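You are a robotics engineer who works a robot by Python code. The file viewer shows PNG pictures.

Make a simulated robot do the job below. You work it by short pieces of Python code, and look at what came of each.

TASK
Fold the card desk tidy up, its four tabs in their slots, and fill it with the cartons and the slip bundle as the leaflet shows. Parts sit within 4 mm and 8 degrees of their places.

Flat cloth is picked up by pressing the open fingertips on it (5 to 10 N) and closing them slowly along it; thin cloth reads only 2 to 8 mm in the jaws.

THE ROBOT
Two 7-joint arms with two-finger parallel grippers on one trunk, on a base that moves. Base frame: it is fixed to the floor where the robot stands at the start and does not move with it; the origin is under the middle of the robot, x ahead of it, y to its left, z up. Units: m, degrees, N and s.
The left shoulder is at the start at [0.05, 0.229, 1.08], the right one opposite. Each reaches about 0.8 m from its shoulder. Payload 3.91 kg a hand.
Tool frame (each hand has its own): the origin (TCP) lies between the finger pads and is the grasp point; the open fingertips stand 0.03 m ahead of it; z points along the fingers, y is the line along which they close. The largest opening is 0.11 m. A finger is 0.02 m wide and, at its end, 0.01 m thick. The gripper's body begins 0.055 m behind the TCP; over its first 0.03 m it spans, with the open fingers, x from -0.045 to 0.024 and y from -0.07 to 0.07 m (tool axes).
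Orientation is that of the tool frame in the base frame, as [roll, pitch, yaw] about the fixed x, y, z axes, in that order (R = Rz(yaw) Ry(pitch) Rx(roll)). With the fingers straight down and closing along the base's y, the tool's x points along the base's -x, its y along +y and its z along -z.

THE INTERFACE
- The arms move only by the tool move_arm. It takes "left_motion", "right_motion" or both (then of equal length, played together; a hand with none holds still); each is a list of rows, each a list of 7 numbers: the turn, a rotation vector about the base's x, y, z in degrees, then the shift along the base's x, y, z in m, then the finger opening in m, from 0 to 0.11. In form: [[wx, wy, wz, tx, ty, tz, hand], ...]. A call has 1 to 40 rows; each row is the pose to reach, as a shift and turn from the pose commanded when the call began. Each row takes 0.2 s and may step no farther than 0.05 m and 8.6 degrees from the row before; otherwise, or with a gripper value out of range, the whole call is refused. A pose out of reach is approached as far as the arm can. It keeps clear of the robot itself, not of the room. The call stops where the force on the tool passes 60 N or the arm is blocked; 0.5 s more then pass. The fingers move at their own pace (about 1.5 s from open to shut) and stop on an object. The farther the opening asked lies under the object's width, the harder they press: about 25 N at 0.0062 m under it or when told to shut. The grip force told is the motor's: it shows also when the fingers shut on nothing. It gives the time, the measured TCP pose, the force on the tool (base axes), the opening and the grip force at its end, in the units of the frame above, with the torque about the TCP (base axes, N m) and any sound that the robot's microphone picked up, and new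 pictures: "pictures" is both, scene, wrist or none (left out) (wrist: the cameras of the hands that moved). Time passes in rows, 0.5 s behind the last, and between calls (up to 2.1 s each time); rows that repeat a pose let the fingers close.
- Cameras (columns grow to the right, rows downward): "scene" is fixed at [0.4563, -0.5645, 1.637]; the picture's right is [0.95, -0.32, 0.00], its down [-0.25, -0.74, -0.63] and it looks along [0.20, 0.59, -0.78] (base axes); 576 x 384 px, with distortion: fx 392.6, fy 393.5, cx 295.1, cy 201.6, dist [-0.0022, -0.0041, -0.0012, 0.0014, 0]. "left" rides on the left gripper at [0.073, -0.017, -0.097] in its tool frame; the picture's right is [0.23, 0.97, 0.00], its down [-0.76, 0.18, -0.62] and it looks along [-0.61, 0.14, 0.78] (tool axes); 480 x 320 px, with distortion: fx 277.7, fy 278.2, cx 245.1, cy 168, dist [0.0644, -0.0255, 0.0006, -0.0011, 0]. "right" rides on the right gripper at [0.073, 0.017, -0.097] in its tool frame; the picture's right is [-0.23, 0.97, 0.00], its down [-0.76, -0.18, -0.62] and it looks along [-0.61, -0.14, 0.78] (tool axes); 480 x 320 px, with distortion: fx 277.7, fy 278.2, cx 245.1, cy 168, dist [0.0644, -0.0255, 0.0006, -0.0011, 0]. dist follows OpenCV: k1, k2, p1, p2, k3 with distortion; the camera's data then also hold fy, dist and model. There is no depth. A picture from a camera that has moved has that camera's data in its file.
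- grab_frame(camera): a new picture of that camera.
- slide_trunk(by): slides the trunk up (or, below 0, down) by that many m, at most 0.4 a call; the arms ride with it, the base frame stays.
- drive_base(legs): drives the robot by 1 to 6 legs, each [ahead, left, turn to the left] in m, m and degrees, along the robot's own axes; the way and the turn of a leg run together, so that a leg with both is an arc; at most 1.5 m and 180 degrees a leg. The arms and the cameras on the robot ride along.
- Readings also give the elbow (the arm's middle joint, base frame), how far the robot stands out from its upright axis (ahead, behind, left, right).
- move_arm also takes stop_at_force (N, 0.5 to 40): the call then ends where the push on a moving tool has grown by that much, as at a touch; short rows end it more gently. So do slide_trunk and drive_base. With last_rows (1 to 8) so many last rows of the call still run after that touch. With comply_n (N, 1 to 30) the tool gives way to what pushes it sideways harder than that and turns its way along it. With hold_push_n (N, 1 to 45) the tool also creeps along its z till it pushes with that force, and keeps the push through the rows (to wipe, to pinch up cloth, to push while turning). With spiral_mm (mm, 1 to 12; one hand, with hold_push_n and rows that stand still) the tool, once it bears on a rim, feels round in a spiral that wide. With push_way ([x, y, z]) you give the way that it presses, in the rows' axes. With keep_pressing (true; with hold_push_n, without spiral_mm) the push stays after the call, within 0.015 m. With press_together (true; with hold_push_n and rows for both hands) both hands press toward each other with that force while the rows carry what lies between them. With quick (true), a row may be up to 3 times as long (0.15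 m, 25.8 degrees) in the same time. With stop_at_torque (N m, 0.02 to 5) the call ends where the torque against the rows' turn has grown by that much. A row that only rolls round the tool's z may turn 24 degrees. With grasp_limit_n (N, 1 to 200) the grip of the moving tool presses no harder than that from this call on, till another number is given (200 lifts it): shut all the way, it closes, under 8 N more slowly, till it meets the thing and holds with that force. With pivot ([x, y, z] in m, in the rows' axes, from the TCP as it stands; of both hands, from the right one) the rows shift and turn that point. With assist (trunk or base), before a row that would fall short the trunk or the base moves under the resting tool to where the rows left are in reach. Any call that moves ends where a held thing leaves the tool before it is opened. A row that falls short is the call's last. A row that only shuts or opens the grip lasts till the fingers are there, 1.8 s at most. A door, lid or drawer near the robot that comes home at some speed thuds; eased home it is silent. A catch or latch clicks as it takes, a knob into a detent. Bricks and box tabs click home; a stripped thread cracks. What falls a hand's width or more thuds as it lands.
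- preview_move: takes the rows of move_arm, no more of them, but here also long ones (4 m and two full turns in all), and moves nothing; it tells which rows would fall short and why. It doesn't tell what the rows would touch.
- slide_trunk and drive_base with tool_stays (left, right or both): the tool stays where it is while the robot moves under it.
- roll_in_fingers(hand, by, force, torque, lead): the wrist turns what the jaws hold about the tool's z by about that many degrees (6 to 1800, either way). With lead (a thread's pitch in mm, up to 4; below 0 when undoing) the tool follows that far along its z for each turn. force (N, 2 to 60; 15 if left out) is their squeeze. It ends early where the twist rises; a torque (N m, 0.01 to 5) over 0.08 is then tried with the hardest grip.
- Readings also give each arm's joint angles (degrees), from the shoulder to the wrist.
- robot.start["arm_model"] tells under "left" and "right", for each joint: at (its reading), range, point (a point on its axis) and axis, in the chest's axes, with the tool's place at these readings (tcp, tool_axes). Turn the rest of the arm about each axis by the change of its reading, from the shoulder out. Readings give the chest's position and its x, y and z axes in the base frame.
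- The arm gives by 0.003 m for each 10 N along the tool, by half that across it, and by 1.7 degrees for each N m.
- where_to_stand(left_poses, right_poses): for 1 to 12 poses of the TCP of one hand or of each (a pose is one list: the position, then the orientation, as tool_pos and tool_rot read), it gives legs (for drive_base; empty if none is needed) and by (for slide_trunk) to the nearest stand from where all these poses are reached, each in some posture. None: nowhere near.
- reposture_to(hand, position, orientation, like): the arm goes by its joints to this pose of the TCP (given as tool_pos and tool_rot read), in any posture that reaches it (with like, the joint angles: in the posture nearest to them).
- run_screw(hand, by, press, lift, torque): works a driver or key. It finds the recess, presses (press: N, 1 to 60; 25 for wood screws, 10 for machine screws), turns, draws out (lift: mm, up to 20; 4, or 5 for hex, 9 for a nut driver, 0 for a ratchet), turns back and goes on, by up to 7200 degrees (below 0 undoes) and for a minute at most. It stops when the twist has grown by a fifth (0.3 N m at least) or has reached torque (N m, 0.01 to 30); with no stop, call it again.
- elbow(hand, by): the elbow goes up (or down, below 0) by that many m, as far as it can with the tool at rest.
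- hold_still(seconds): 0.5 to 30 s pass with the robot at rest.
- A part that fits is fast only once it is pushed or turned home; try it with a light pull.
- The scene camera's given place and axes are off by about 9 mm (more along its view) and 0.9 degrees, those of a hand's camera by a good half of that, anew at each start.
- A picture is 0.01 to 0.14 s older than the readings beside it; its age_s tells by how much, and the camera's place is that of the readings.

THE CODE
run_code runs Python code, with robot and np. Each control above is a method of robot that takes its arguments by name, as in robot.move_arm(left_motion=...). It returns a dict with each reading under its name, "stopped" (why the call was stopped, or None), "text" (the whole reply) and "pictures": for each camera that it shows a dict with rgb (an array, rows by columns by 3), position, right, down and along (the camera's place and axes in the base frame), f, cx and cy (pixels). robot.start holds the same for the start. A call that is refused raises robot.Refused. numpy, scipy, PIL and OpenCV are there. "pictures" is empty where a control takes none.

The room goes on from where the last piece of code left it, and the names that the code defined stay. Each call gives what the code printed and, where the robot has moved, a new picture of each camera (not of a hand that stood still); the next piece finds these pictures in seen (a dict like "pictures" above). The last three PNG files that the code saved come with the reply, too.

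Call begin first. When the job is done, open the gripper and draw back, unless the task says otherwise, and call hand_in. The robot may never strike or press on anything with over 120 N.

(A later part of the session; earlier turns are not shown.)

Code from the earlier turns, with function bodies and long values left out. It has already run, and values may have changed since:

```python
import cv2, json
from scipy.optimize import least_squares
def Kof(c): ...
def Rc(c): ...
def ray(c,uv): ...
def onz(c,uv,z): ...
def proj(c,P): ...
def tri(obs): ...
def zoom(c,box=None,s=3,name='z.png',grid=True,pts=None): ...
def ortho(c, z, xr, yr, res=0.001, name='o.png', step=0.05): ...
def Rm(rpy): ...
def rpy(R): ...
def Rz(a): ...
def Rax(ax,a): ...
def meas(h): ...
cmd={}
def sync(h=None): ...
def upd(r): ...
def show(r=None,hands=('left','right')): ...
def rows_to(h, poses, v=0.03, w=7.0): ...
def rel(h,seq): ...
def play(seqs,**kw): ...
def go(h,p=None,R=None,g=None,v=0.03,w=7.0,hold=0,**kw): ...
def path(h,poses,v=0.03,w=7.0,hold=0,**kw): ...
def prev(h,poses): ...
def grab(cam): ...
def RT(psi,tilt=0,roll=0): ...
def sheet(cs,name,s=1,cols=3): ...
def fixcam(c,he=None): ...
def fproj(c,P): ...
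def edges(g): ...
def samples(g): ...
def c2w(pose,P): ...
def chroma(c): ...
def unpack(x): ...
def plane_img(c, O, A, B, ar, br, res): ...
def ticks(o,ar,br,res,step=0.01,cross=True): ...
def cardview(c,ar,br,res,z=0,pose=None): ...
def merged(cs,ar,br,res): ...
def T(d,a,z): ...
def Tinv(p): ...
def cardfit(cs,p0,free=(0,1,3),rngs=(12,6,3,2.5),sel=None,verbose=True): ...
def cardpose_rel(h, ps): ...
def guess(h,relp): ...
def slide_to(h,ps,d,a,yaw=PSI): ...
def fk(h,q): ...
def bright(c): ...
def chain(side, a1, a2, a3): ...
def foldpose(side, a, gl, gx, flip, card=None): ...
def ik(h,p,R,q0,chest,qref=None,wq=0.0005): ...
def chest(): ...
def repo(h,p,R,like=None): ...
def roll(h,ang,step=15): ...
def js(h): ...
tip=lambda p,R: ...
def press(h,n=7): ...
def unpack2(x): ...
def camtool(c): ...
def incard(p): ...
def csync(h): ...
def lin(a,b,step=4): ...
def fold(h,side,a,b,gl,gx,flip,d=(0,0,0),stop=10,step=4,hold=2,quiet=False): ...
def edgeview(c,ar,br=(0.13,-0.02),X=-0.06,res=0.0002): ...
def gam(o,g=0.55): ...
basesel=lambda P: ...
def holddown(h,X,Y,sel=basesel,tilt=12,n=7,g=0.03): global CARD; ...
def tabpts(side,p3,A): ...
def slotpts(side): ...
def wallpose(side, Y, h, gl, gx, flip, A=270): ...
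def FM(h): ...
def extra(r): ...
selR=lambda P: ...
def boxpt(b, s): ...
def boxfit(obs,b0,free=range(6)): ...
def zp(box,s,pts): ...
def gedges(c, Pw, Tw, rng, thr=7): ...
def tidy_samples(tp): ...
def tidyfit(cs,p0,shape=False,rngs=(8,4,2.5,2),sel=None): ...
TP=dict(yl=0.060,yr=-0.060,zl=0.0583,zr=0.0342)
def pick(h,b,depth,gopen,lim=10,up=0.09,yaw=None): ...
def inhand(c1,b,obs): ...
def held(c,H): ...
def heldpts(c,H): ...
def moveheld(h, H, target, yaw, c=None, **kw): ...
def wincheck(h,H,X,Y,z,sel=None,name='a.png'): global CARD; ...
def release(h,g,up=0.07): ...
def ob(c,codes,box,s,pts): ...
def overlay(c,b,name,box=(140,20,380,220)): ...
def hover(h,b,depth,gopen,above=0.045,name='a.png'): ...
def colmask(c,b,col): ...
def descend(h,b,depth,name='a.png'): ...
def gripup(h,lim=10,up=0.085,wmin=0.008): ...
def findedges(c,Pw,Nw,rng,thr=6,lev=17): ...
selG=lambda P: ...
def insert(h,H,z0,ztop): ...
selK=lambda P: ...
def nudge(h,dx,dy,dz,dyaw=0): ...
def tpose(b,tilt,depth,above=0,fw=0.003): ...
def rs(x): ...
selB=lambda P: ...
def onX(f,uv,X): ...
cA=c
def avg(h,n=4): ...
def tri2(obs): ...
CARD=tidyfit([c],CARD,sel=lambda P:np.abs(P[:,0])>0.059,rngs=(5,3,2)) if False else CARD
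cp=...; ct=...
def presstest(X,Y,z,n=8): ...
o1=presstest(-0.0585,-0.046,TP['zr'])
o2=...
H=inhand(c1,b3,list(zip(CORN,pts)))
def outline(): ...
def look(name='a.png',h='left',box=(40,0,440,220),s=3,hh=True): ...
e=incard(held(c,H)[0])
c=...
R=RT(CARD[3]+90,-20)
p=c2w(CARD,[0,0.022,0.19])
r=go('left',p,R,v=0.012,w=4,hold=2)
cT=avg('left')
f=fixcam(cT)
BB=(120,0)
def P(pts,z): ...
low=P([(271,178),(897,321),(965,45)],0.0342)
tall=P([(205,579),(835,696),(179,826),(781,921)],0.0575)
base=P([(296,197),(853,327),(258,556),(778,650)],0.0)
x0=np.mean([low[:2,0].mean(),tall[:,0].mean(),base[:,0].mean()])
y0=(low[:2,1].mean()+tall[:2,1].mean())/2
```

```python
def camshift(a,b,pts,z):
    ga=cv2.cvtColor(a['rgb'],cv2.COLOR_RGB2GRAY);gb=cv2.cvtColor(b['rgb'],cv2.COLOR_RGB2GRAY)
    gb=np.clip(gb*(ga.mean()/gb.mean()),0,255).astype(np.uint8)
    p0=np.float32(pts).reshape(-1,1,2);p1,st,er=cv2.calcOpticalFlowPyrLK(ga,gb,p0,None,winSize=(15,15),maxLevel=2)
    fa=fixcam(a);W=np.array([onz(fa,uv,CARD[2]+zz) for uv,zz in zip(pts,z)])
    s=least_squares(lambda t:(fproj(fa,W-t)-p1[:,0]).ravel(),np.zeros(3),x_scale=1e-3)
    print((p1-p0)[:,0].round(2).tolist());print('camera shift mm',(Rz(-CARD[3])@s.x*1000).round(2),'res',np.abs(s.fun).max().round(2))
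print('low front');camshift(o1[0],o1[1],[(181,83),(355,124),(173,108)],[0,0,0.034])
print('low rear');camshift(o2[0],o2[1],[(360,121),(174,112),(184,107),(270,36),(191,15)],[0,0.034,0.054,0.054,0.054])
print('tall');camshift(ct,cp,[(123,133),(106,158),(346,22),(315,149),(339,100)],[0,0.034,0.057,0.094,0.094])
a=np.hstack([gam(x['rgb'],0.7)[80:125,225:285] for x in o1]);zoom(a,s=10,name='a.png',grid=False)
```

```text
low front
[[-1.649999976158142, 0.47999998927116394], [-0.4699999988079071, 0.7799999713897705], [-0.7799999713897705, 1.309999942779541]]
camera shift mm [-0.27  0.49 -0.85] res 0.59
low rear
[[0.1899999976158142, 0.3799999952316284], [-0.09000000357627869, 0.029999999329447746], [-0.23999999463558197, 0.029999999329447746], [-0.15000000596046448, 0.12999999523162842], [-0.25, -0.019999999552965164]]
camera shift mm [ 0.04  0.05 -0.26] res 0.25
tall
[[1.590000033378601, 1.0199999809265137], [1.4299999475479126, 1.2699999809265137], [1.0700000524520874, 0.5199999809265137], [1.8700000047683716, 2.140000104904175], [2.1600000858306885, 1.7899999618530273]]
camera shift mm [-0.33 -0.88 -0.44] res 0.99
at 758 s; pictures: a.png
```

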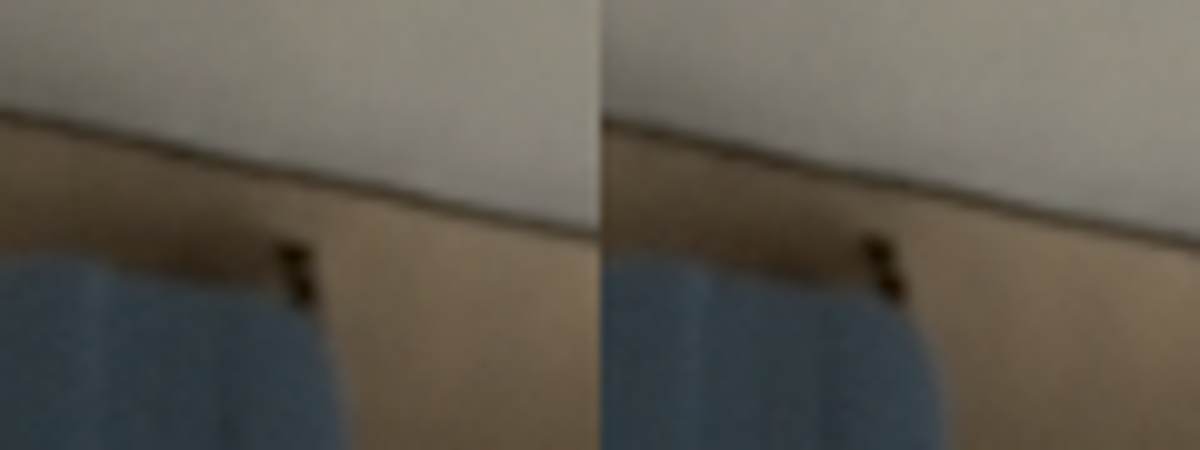

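```python
r=go('left',c2w(CARD,[-0.075,0,0.19]),RT(CARD[3],20),g=0.0,v=0.015,w=5)
R=RT(CARD[3],40)
r=go('left',c2w(CARD,[-0.075,0,0.16]),R,v=0.02,w=4);r=go('left',c2w(CARD,[-0.075,0,0.055]),R,v=0.008,stop_at_force=3,hold=2);print(extra(r))
cD=avg('left');zoom(gam(cD['rgb'],0.7),(60,0,420,220),s=4,name='a.png')
zoom(np.hstack([gam(x['rgb'],0.7)[35:115,160:205] for x in (cA,cD)]+[gam(x['rgb'],0.7)[60:140,275:320] for x in (cA,cD)]),s=8,name='b.png',grid=False)
```

```text
[]
at 769 s; pictures: scene, left, a.png, b.png
```

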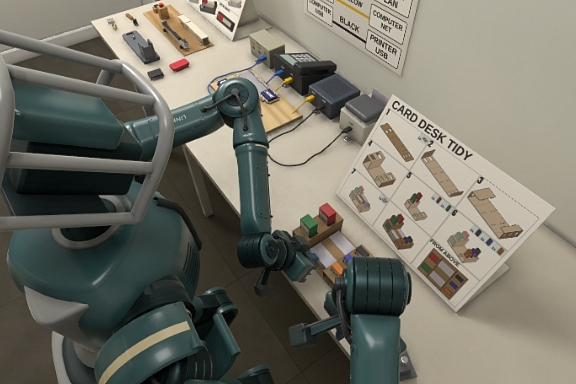

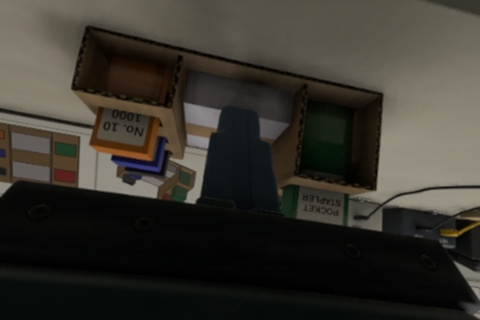

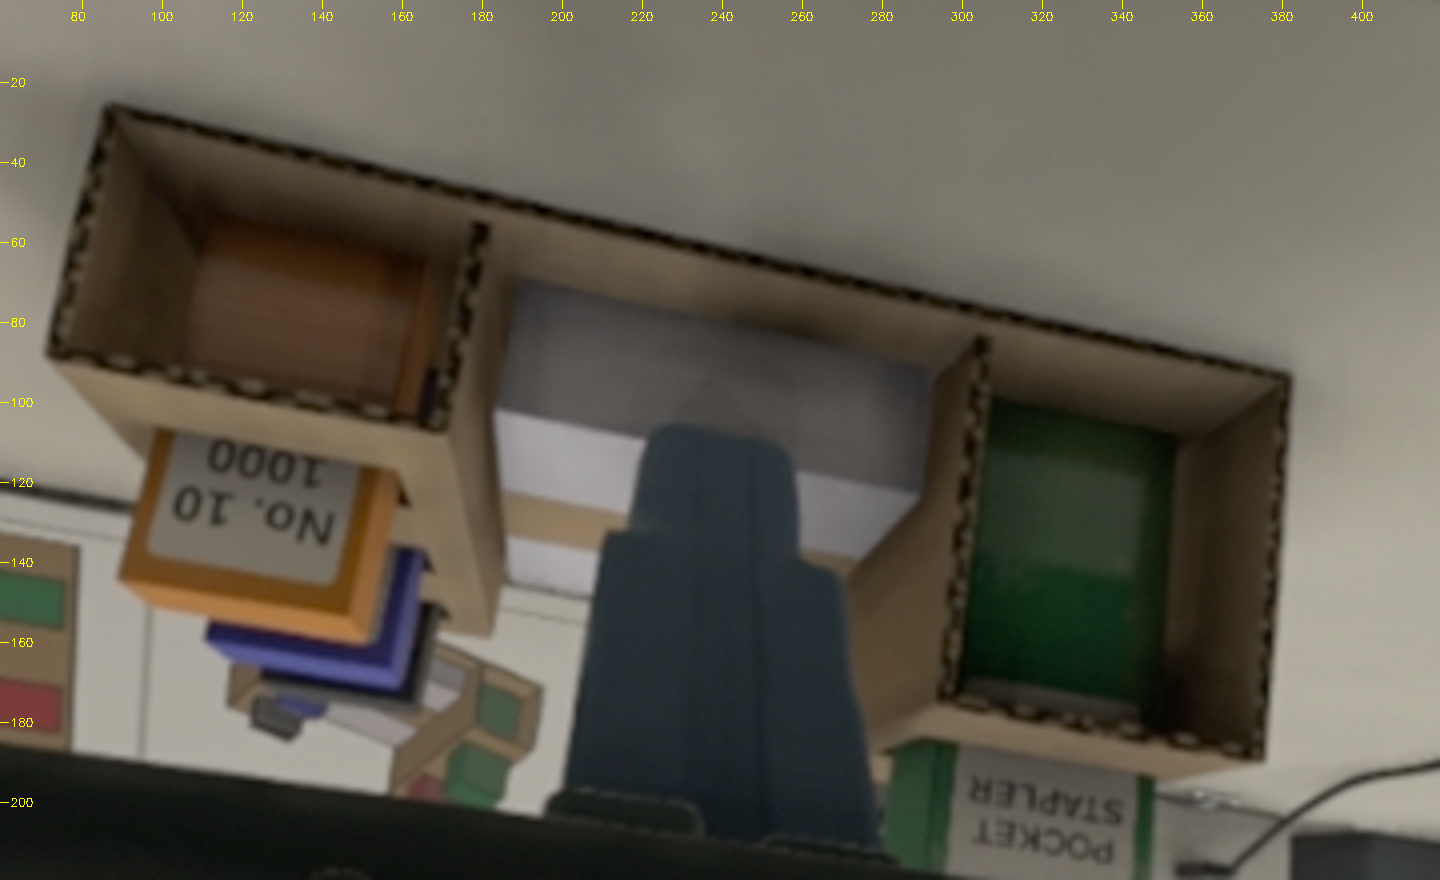

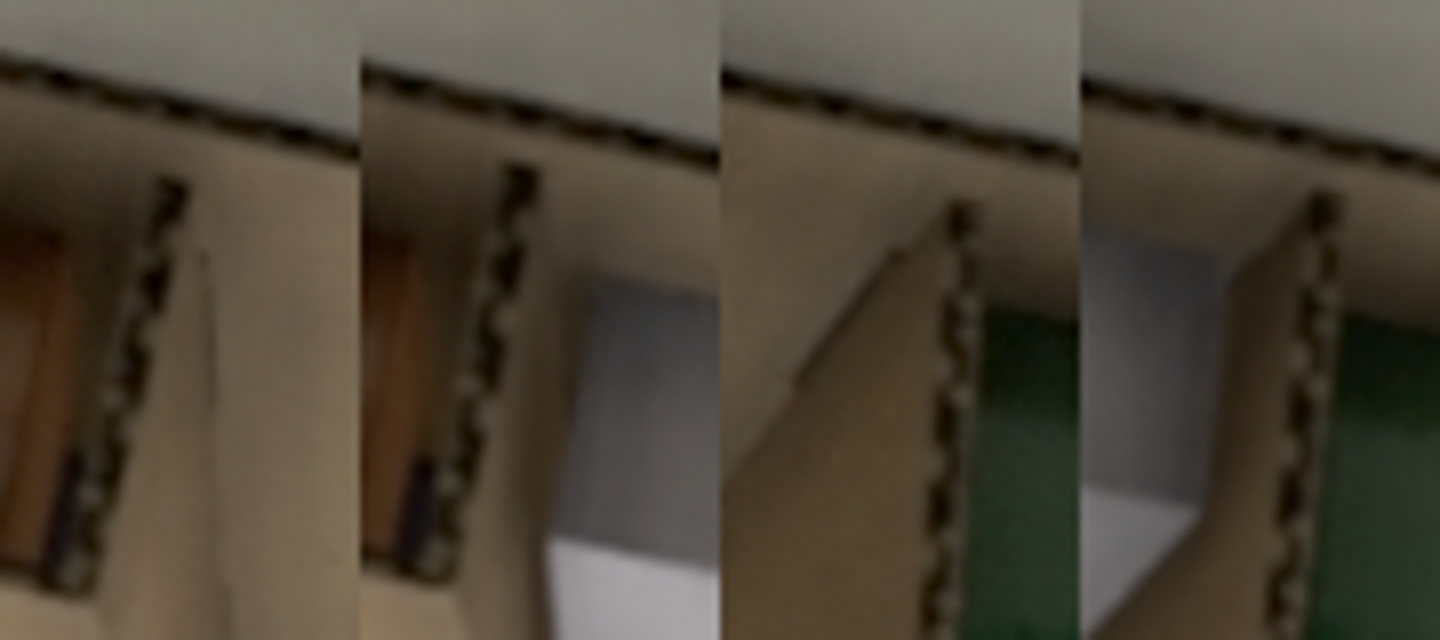

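```python
r=go('left',c2w(CARD,[-0.085,0,0.16]),v=0.015);r=go('left',c2w(CARD,[-0.06,0,0.16]),RT(CARD[3]),v=0.015,w=5)
CARD[:2]+= (Rz(CARD[3])@[-0.0005,0,0])[:2]
o3=presstest(0.0005,0.046,TP['zl']-0.001,n=10)
if o3: o4=presstest(-0.0585,-0.046,TP['zr']-0.001,n=10)
if o3 and o4:
    r=go('left',c2w(CARD,[-0.075,0,0.16]),RT(CARD[3],40),v=0.02,w=5);r=go('left',c2w(CARD,[-0.075,0,0.055]),v=0.008,stop_at_force=3,hold=2);print(extra(r))
    cE=avg('left');zoom(gam(cE['rgb'],0.7),(60,0,420,220),s=4,name='a.png')
    zoom(np.hstack([gam(x['rgb'],0.7)[35:115,160:205] for x in (cD,cE)]+[gam(x['rgb'],0.7)[60:140,275:320] for x in (cD,cE)]),s=8,name='b.png',grid=False)
```

```text
[] [0.0002 0.0453 0.0936]
["stopped in row 10 (left hand): the force on the tool changed by as much as was asked; the commanded pose now lies on the row's line, as far along as the tool got"] [0.0009 0.0454 0.0872] F [-0.   0.9  0.5] M [-0.02  0.03  0.01]
[] [0.0007 0.0453 0.0869] F [1.3 0.  9.7] M [ 0.05  0.06 -0.01]
[] F [-0.  -0.5 -0.6] M [-0.04  0.04  0.  ]
[]
[] [-0.0578 -0.0459  0.07  ]
["stopped in row 10 (left hand): the force on the tool changed by as much as was asked; the commanded pose now lies on the row's line, as far along as the tool got"] [-0.0568 -0.0472  0.0634] F [-0.3  0.5  0. ] M [-0.02 -0.02 -0.01]
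[] [-0.0568 -0.047   0.0631] F [-0.   0.9 10.4] M [ 0.06 -0.02  0.01]
[] F [ 0.4  1.  -0.5] M [0.02 0.   0.  ]
[]
[]
at 805 s; pictures: scene, left, a.png, b.png
```

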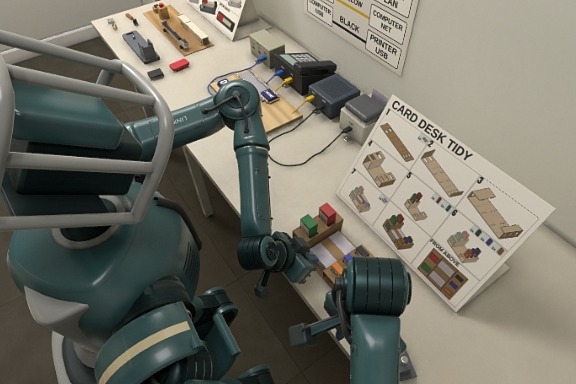

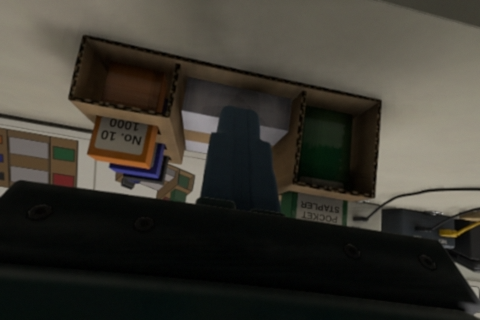

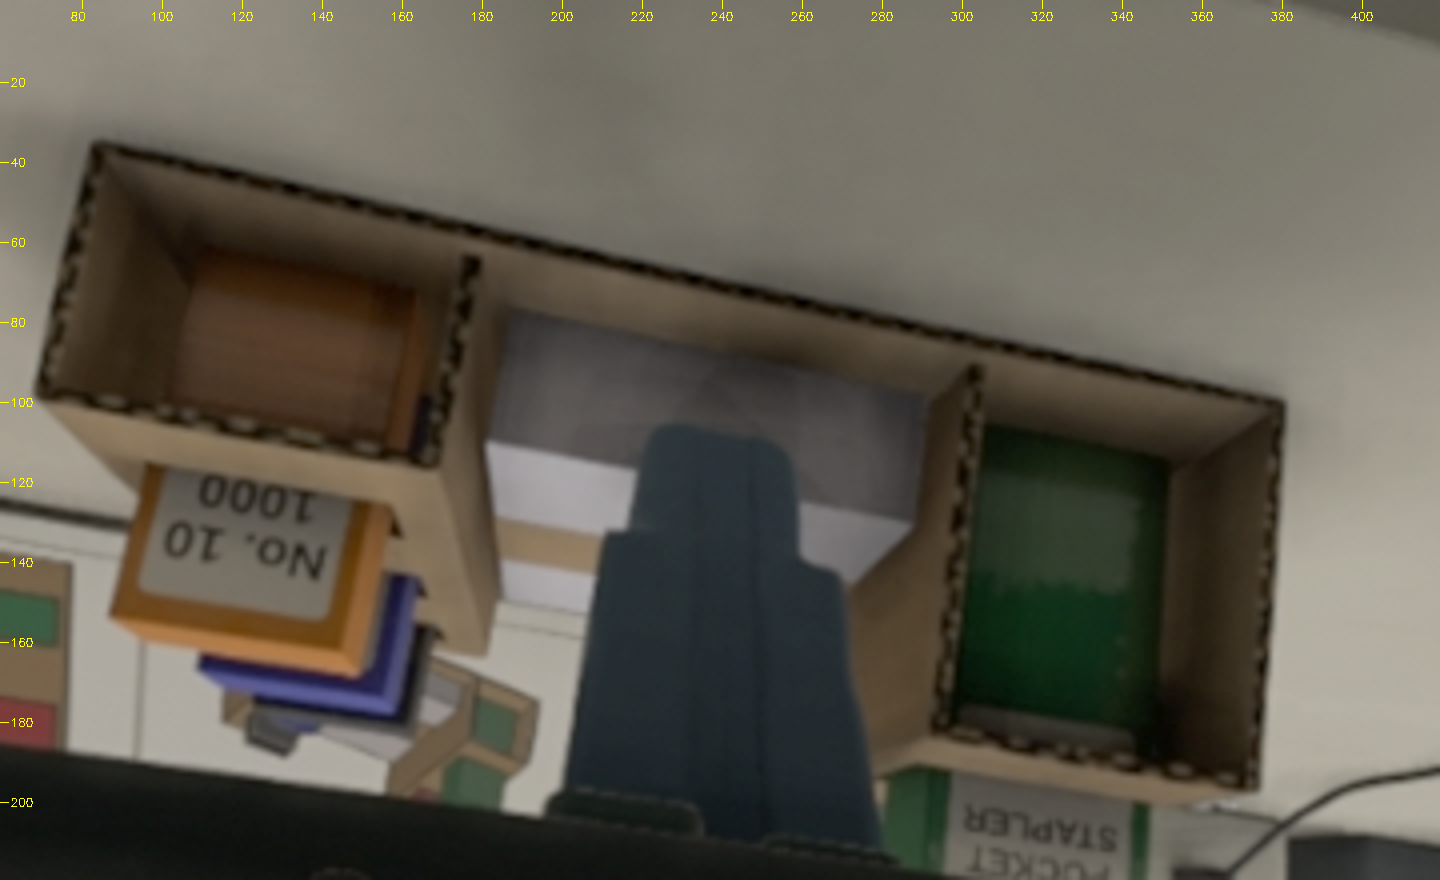

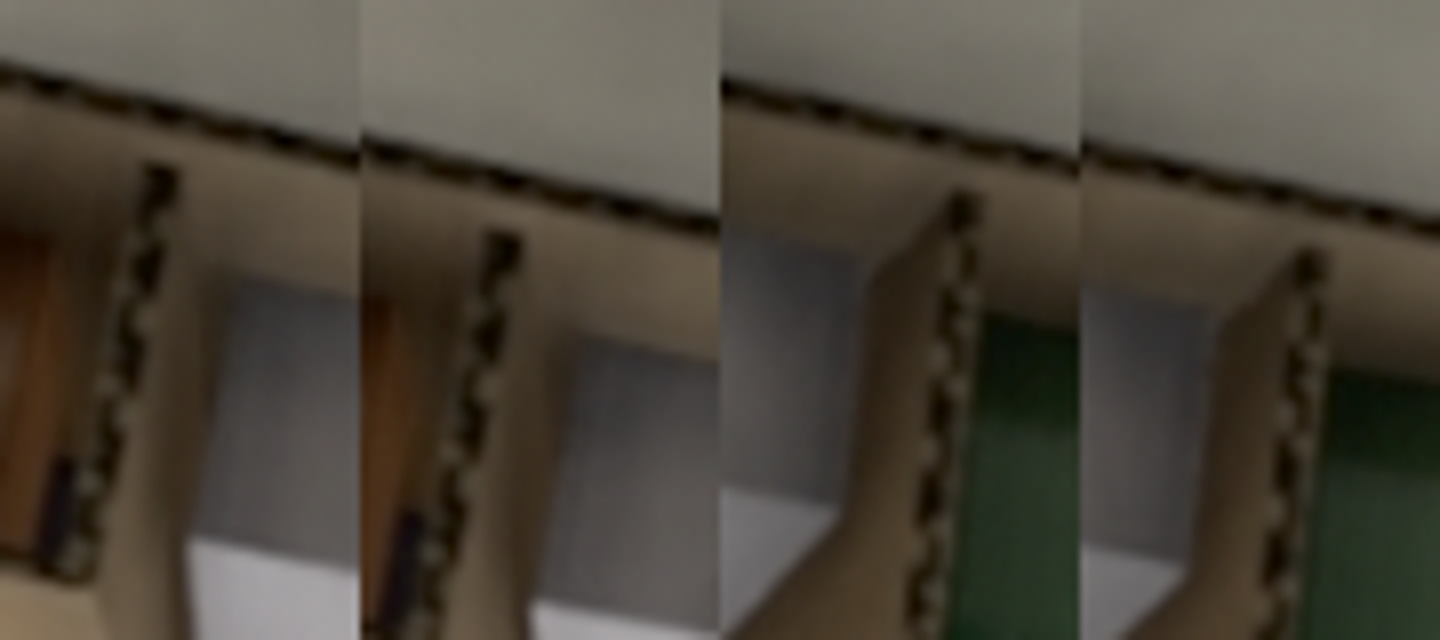

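```python
r=go('left',c2w(CARD,[-0.10,0,0.17]),v=0.015);r=go('left',c2w(CARD,[-0.085,0,0.19]),RT(CARD[3],0),g=0.11,v=0.015,w=5,hold=3);print(extra(r))
cF=avg('left');zoom(np.ascontiguousarray(gam(cF['rgb'],0.75)[0:225,40:400][::-1,::-1]),s=4,name='a.png',grid=False)
pP=np.array([0.58,0.16,1.06]);print(prev('left',[(pP,RT(12))]))
r=go('left',cmd['left'][0]+[0,0,0.05],v=0.02);r=go('left',pP,RT(12),g=0.08,v=0.025,hold=2);print(extra(r))
pR=np.array([0.52,-0.47,1.08]);print(prev('right',[(pR,cmd['right'][1])]))
r=robot.hold_still(seconds=3);print(extra(r))
s1=grab('scene');zoom(np.vstack([robot.start['pictures']['scene']['rgb'],s1['rgb']]),s=2,name='b.png',grid=False);show()
```

```text
[]
every row is in reach
[]
right hand would fall short: row 1 (row 1: joint 6 at its end (1 is at the shoulder); short by 0.052 m and 0.0 degrees; another posture of the arm reaches the last pose; with assist the robot looks for a place from which the rows are in reach)
[]
left [0.5805 0.1593 1.0555] [-179.8   -0.4 -168. ] F [0.1, 0.0, 0.5] M [-0.01, 0.02, 0.0] w 0.0798 g 0.1
right [ 0.5935 -0.4186  1.0599] [-179.6   -0.1 -167.8] F [-0.4, -0.6, 0.9] M [0.01, 0.0, -0.01] w 0.0506 g 0.0
  t 814.0 stopped None ["left joints allow a turn about the tool's z of: [50.0, -300.0]"]
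at 817 s; pictures: scene, left, a.png, b.png
```

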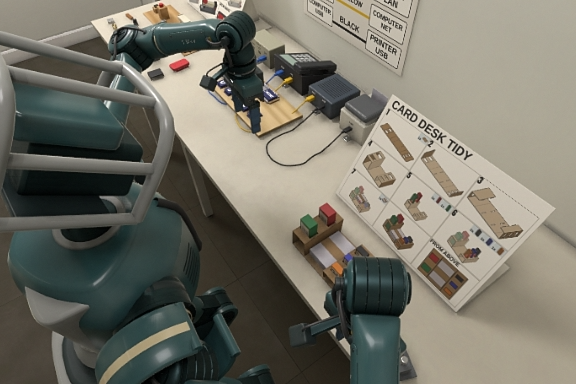

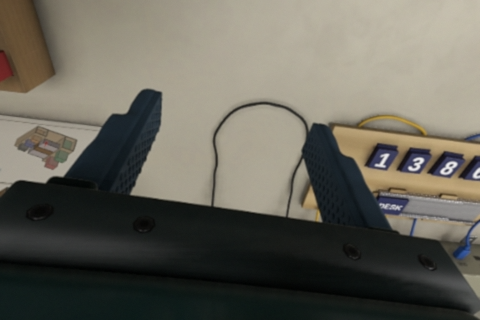

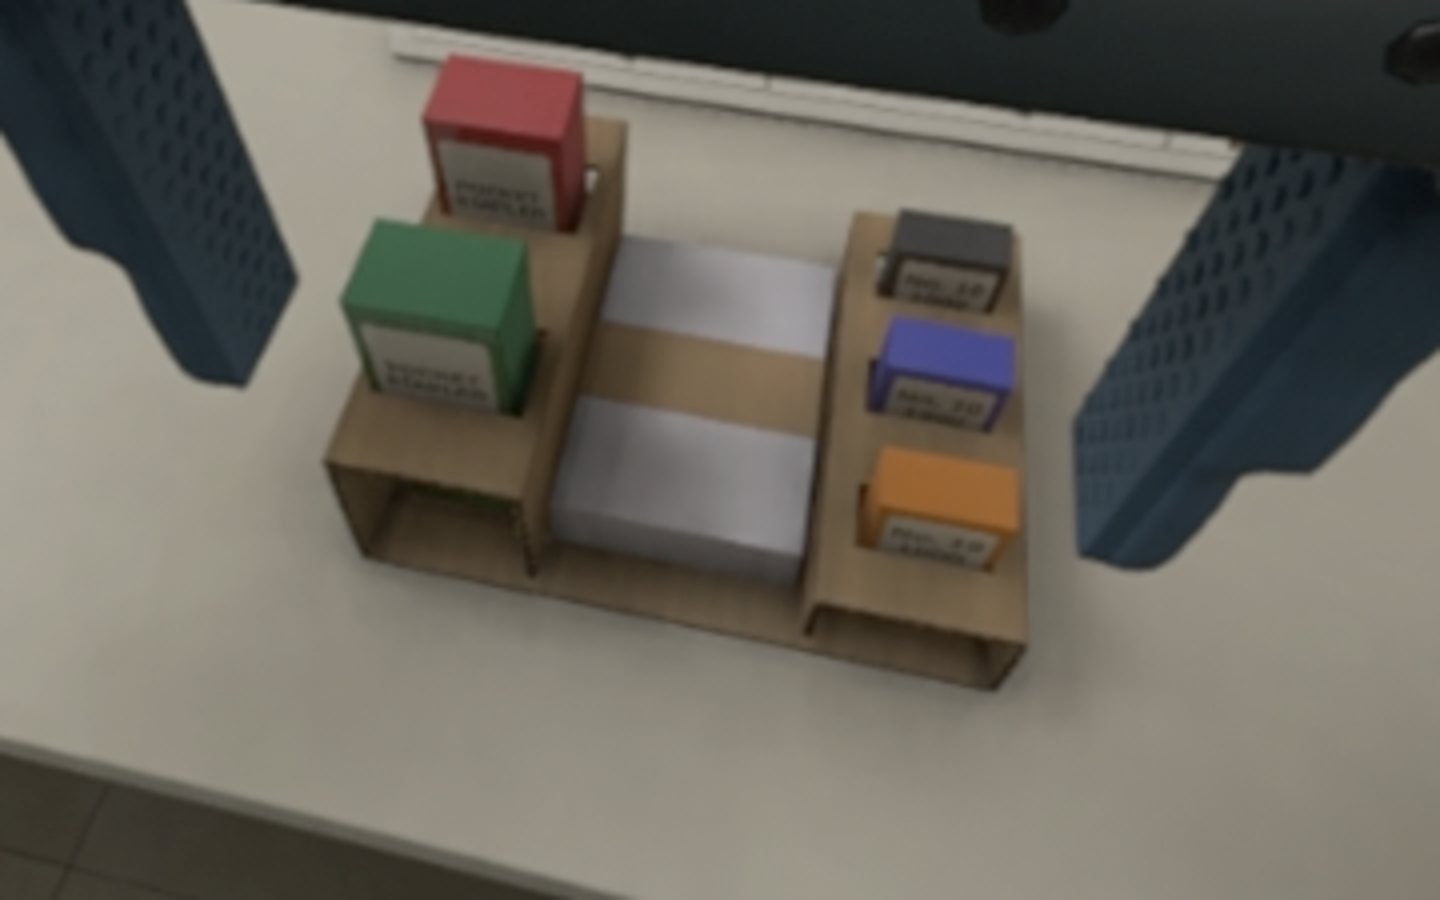

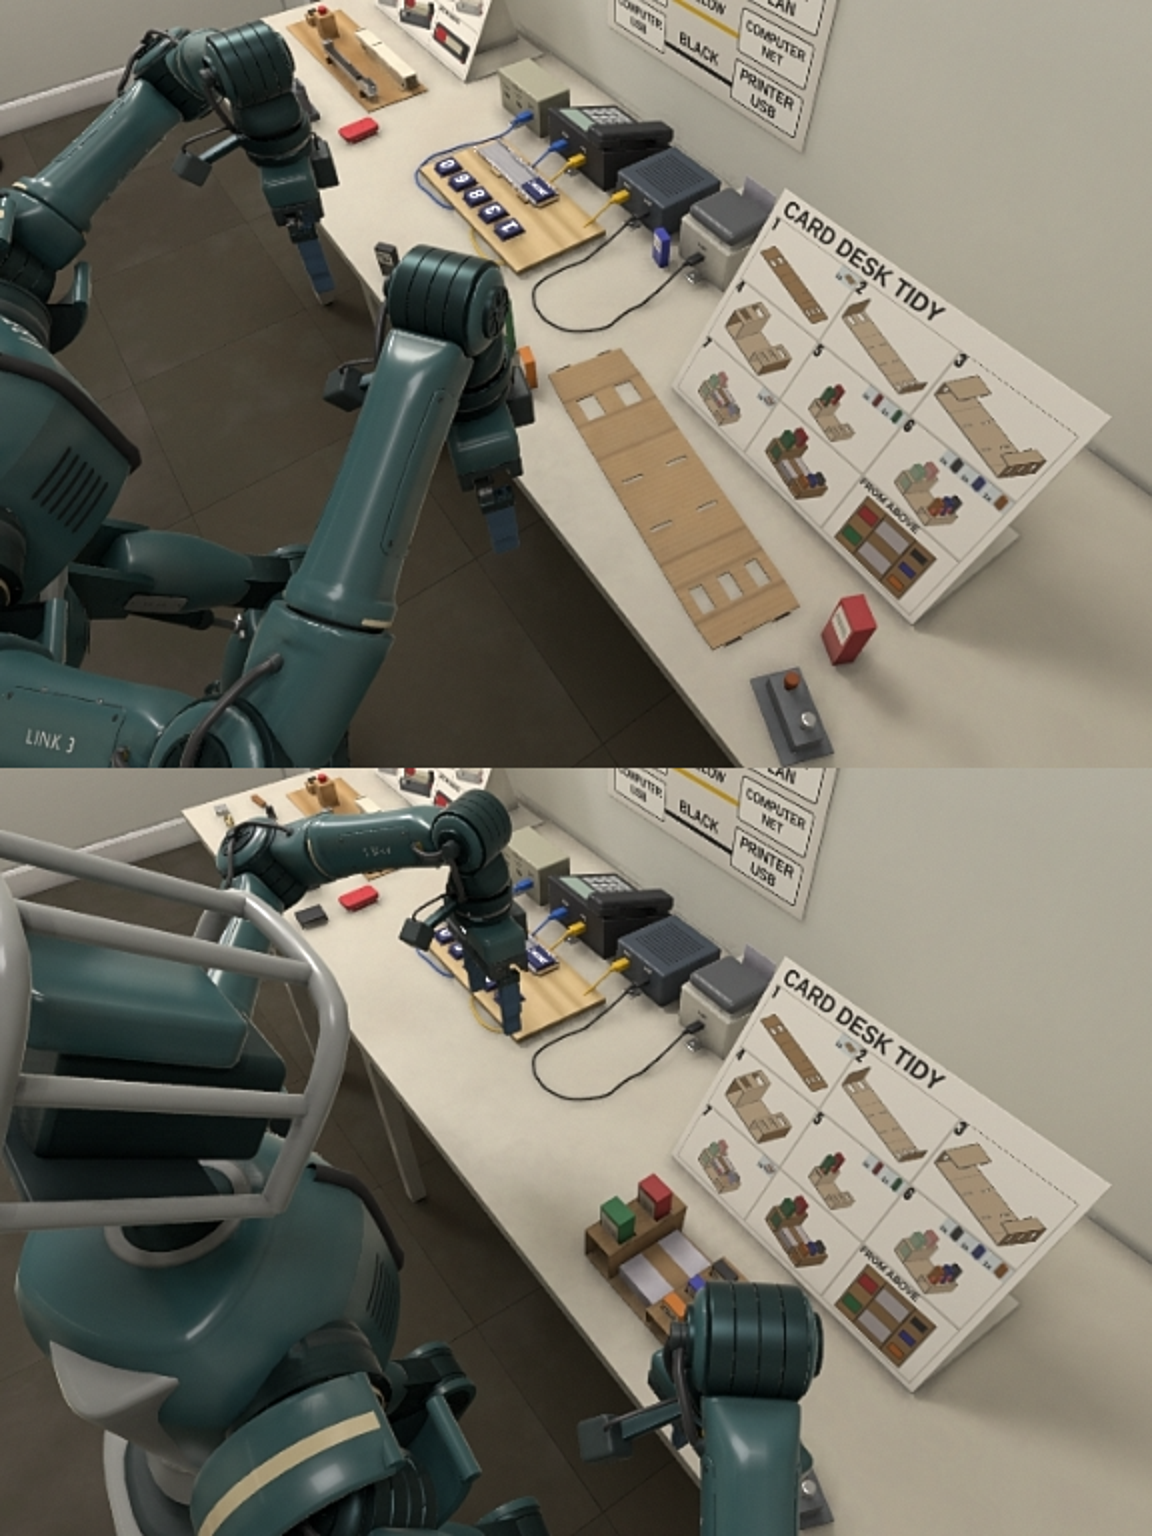

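Request:
hand_in()

```text
Handed in.
```

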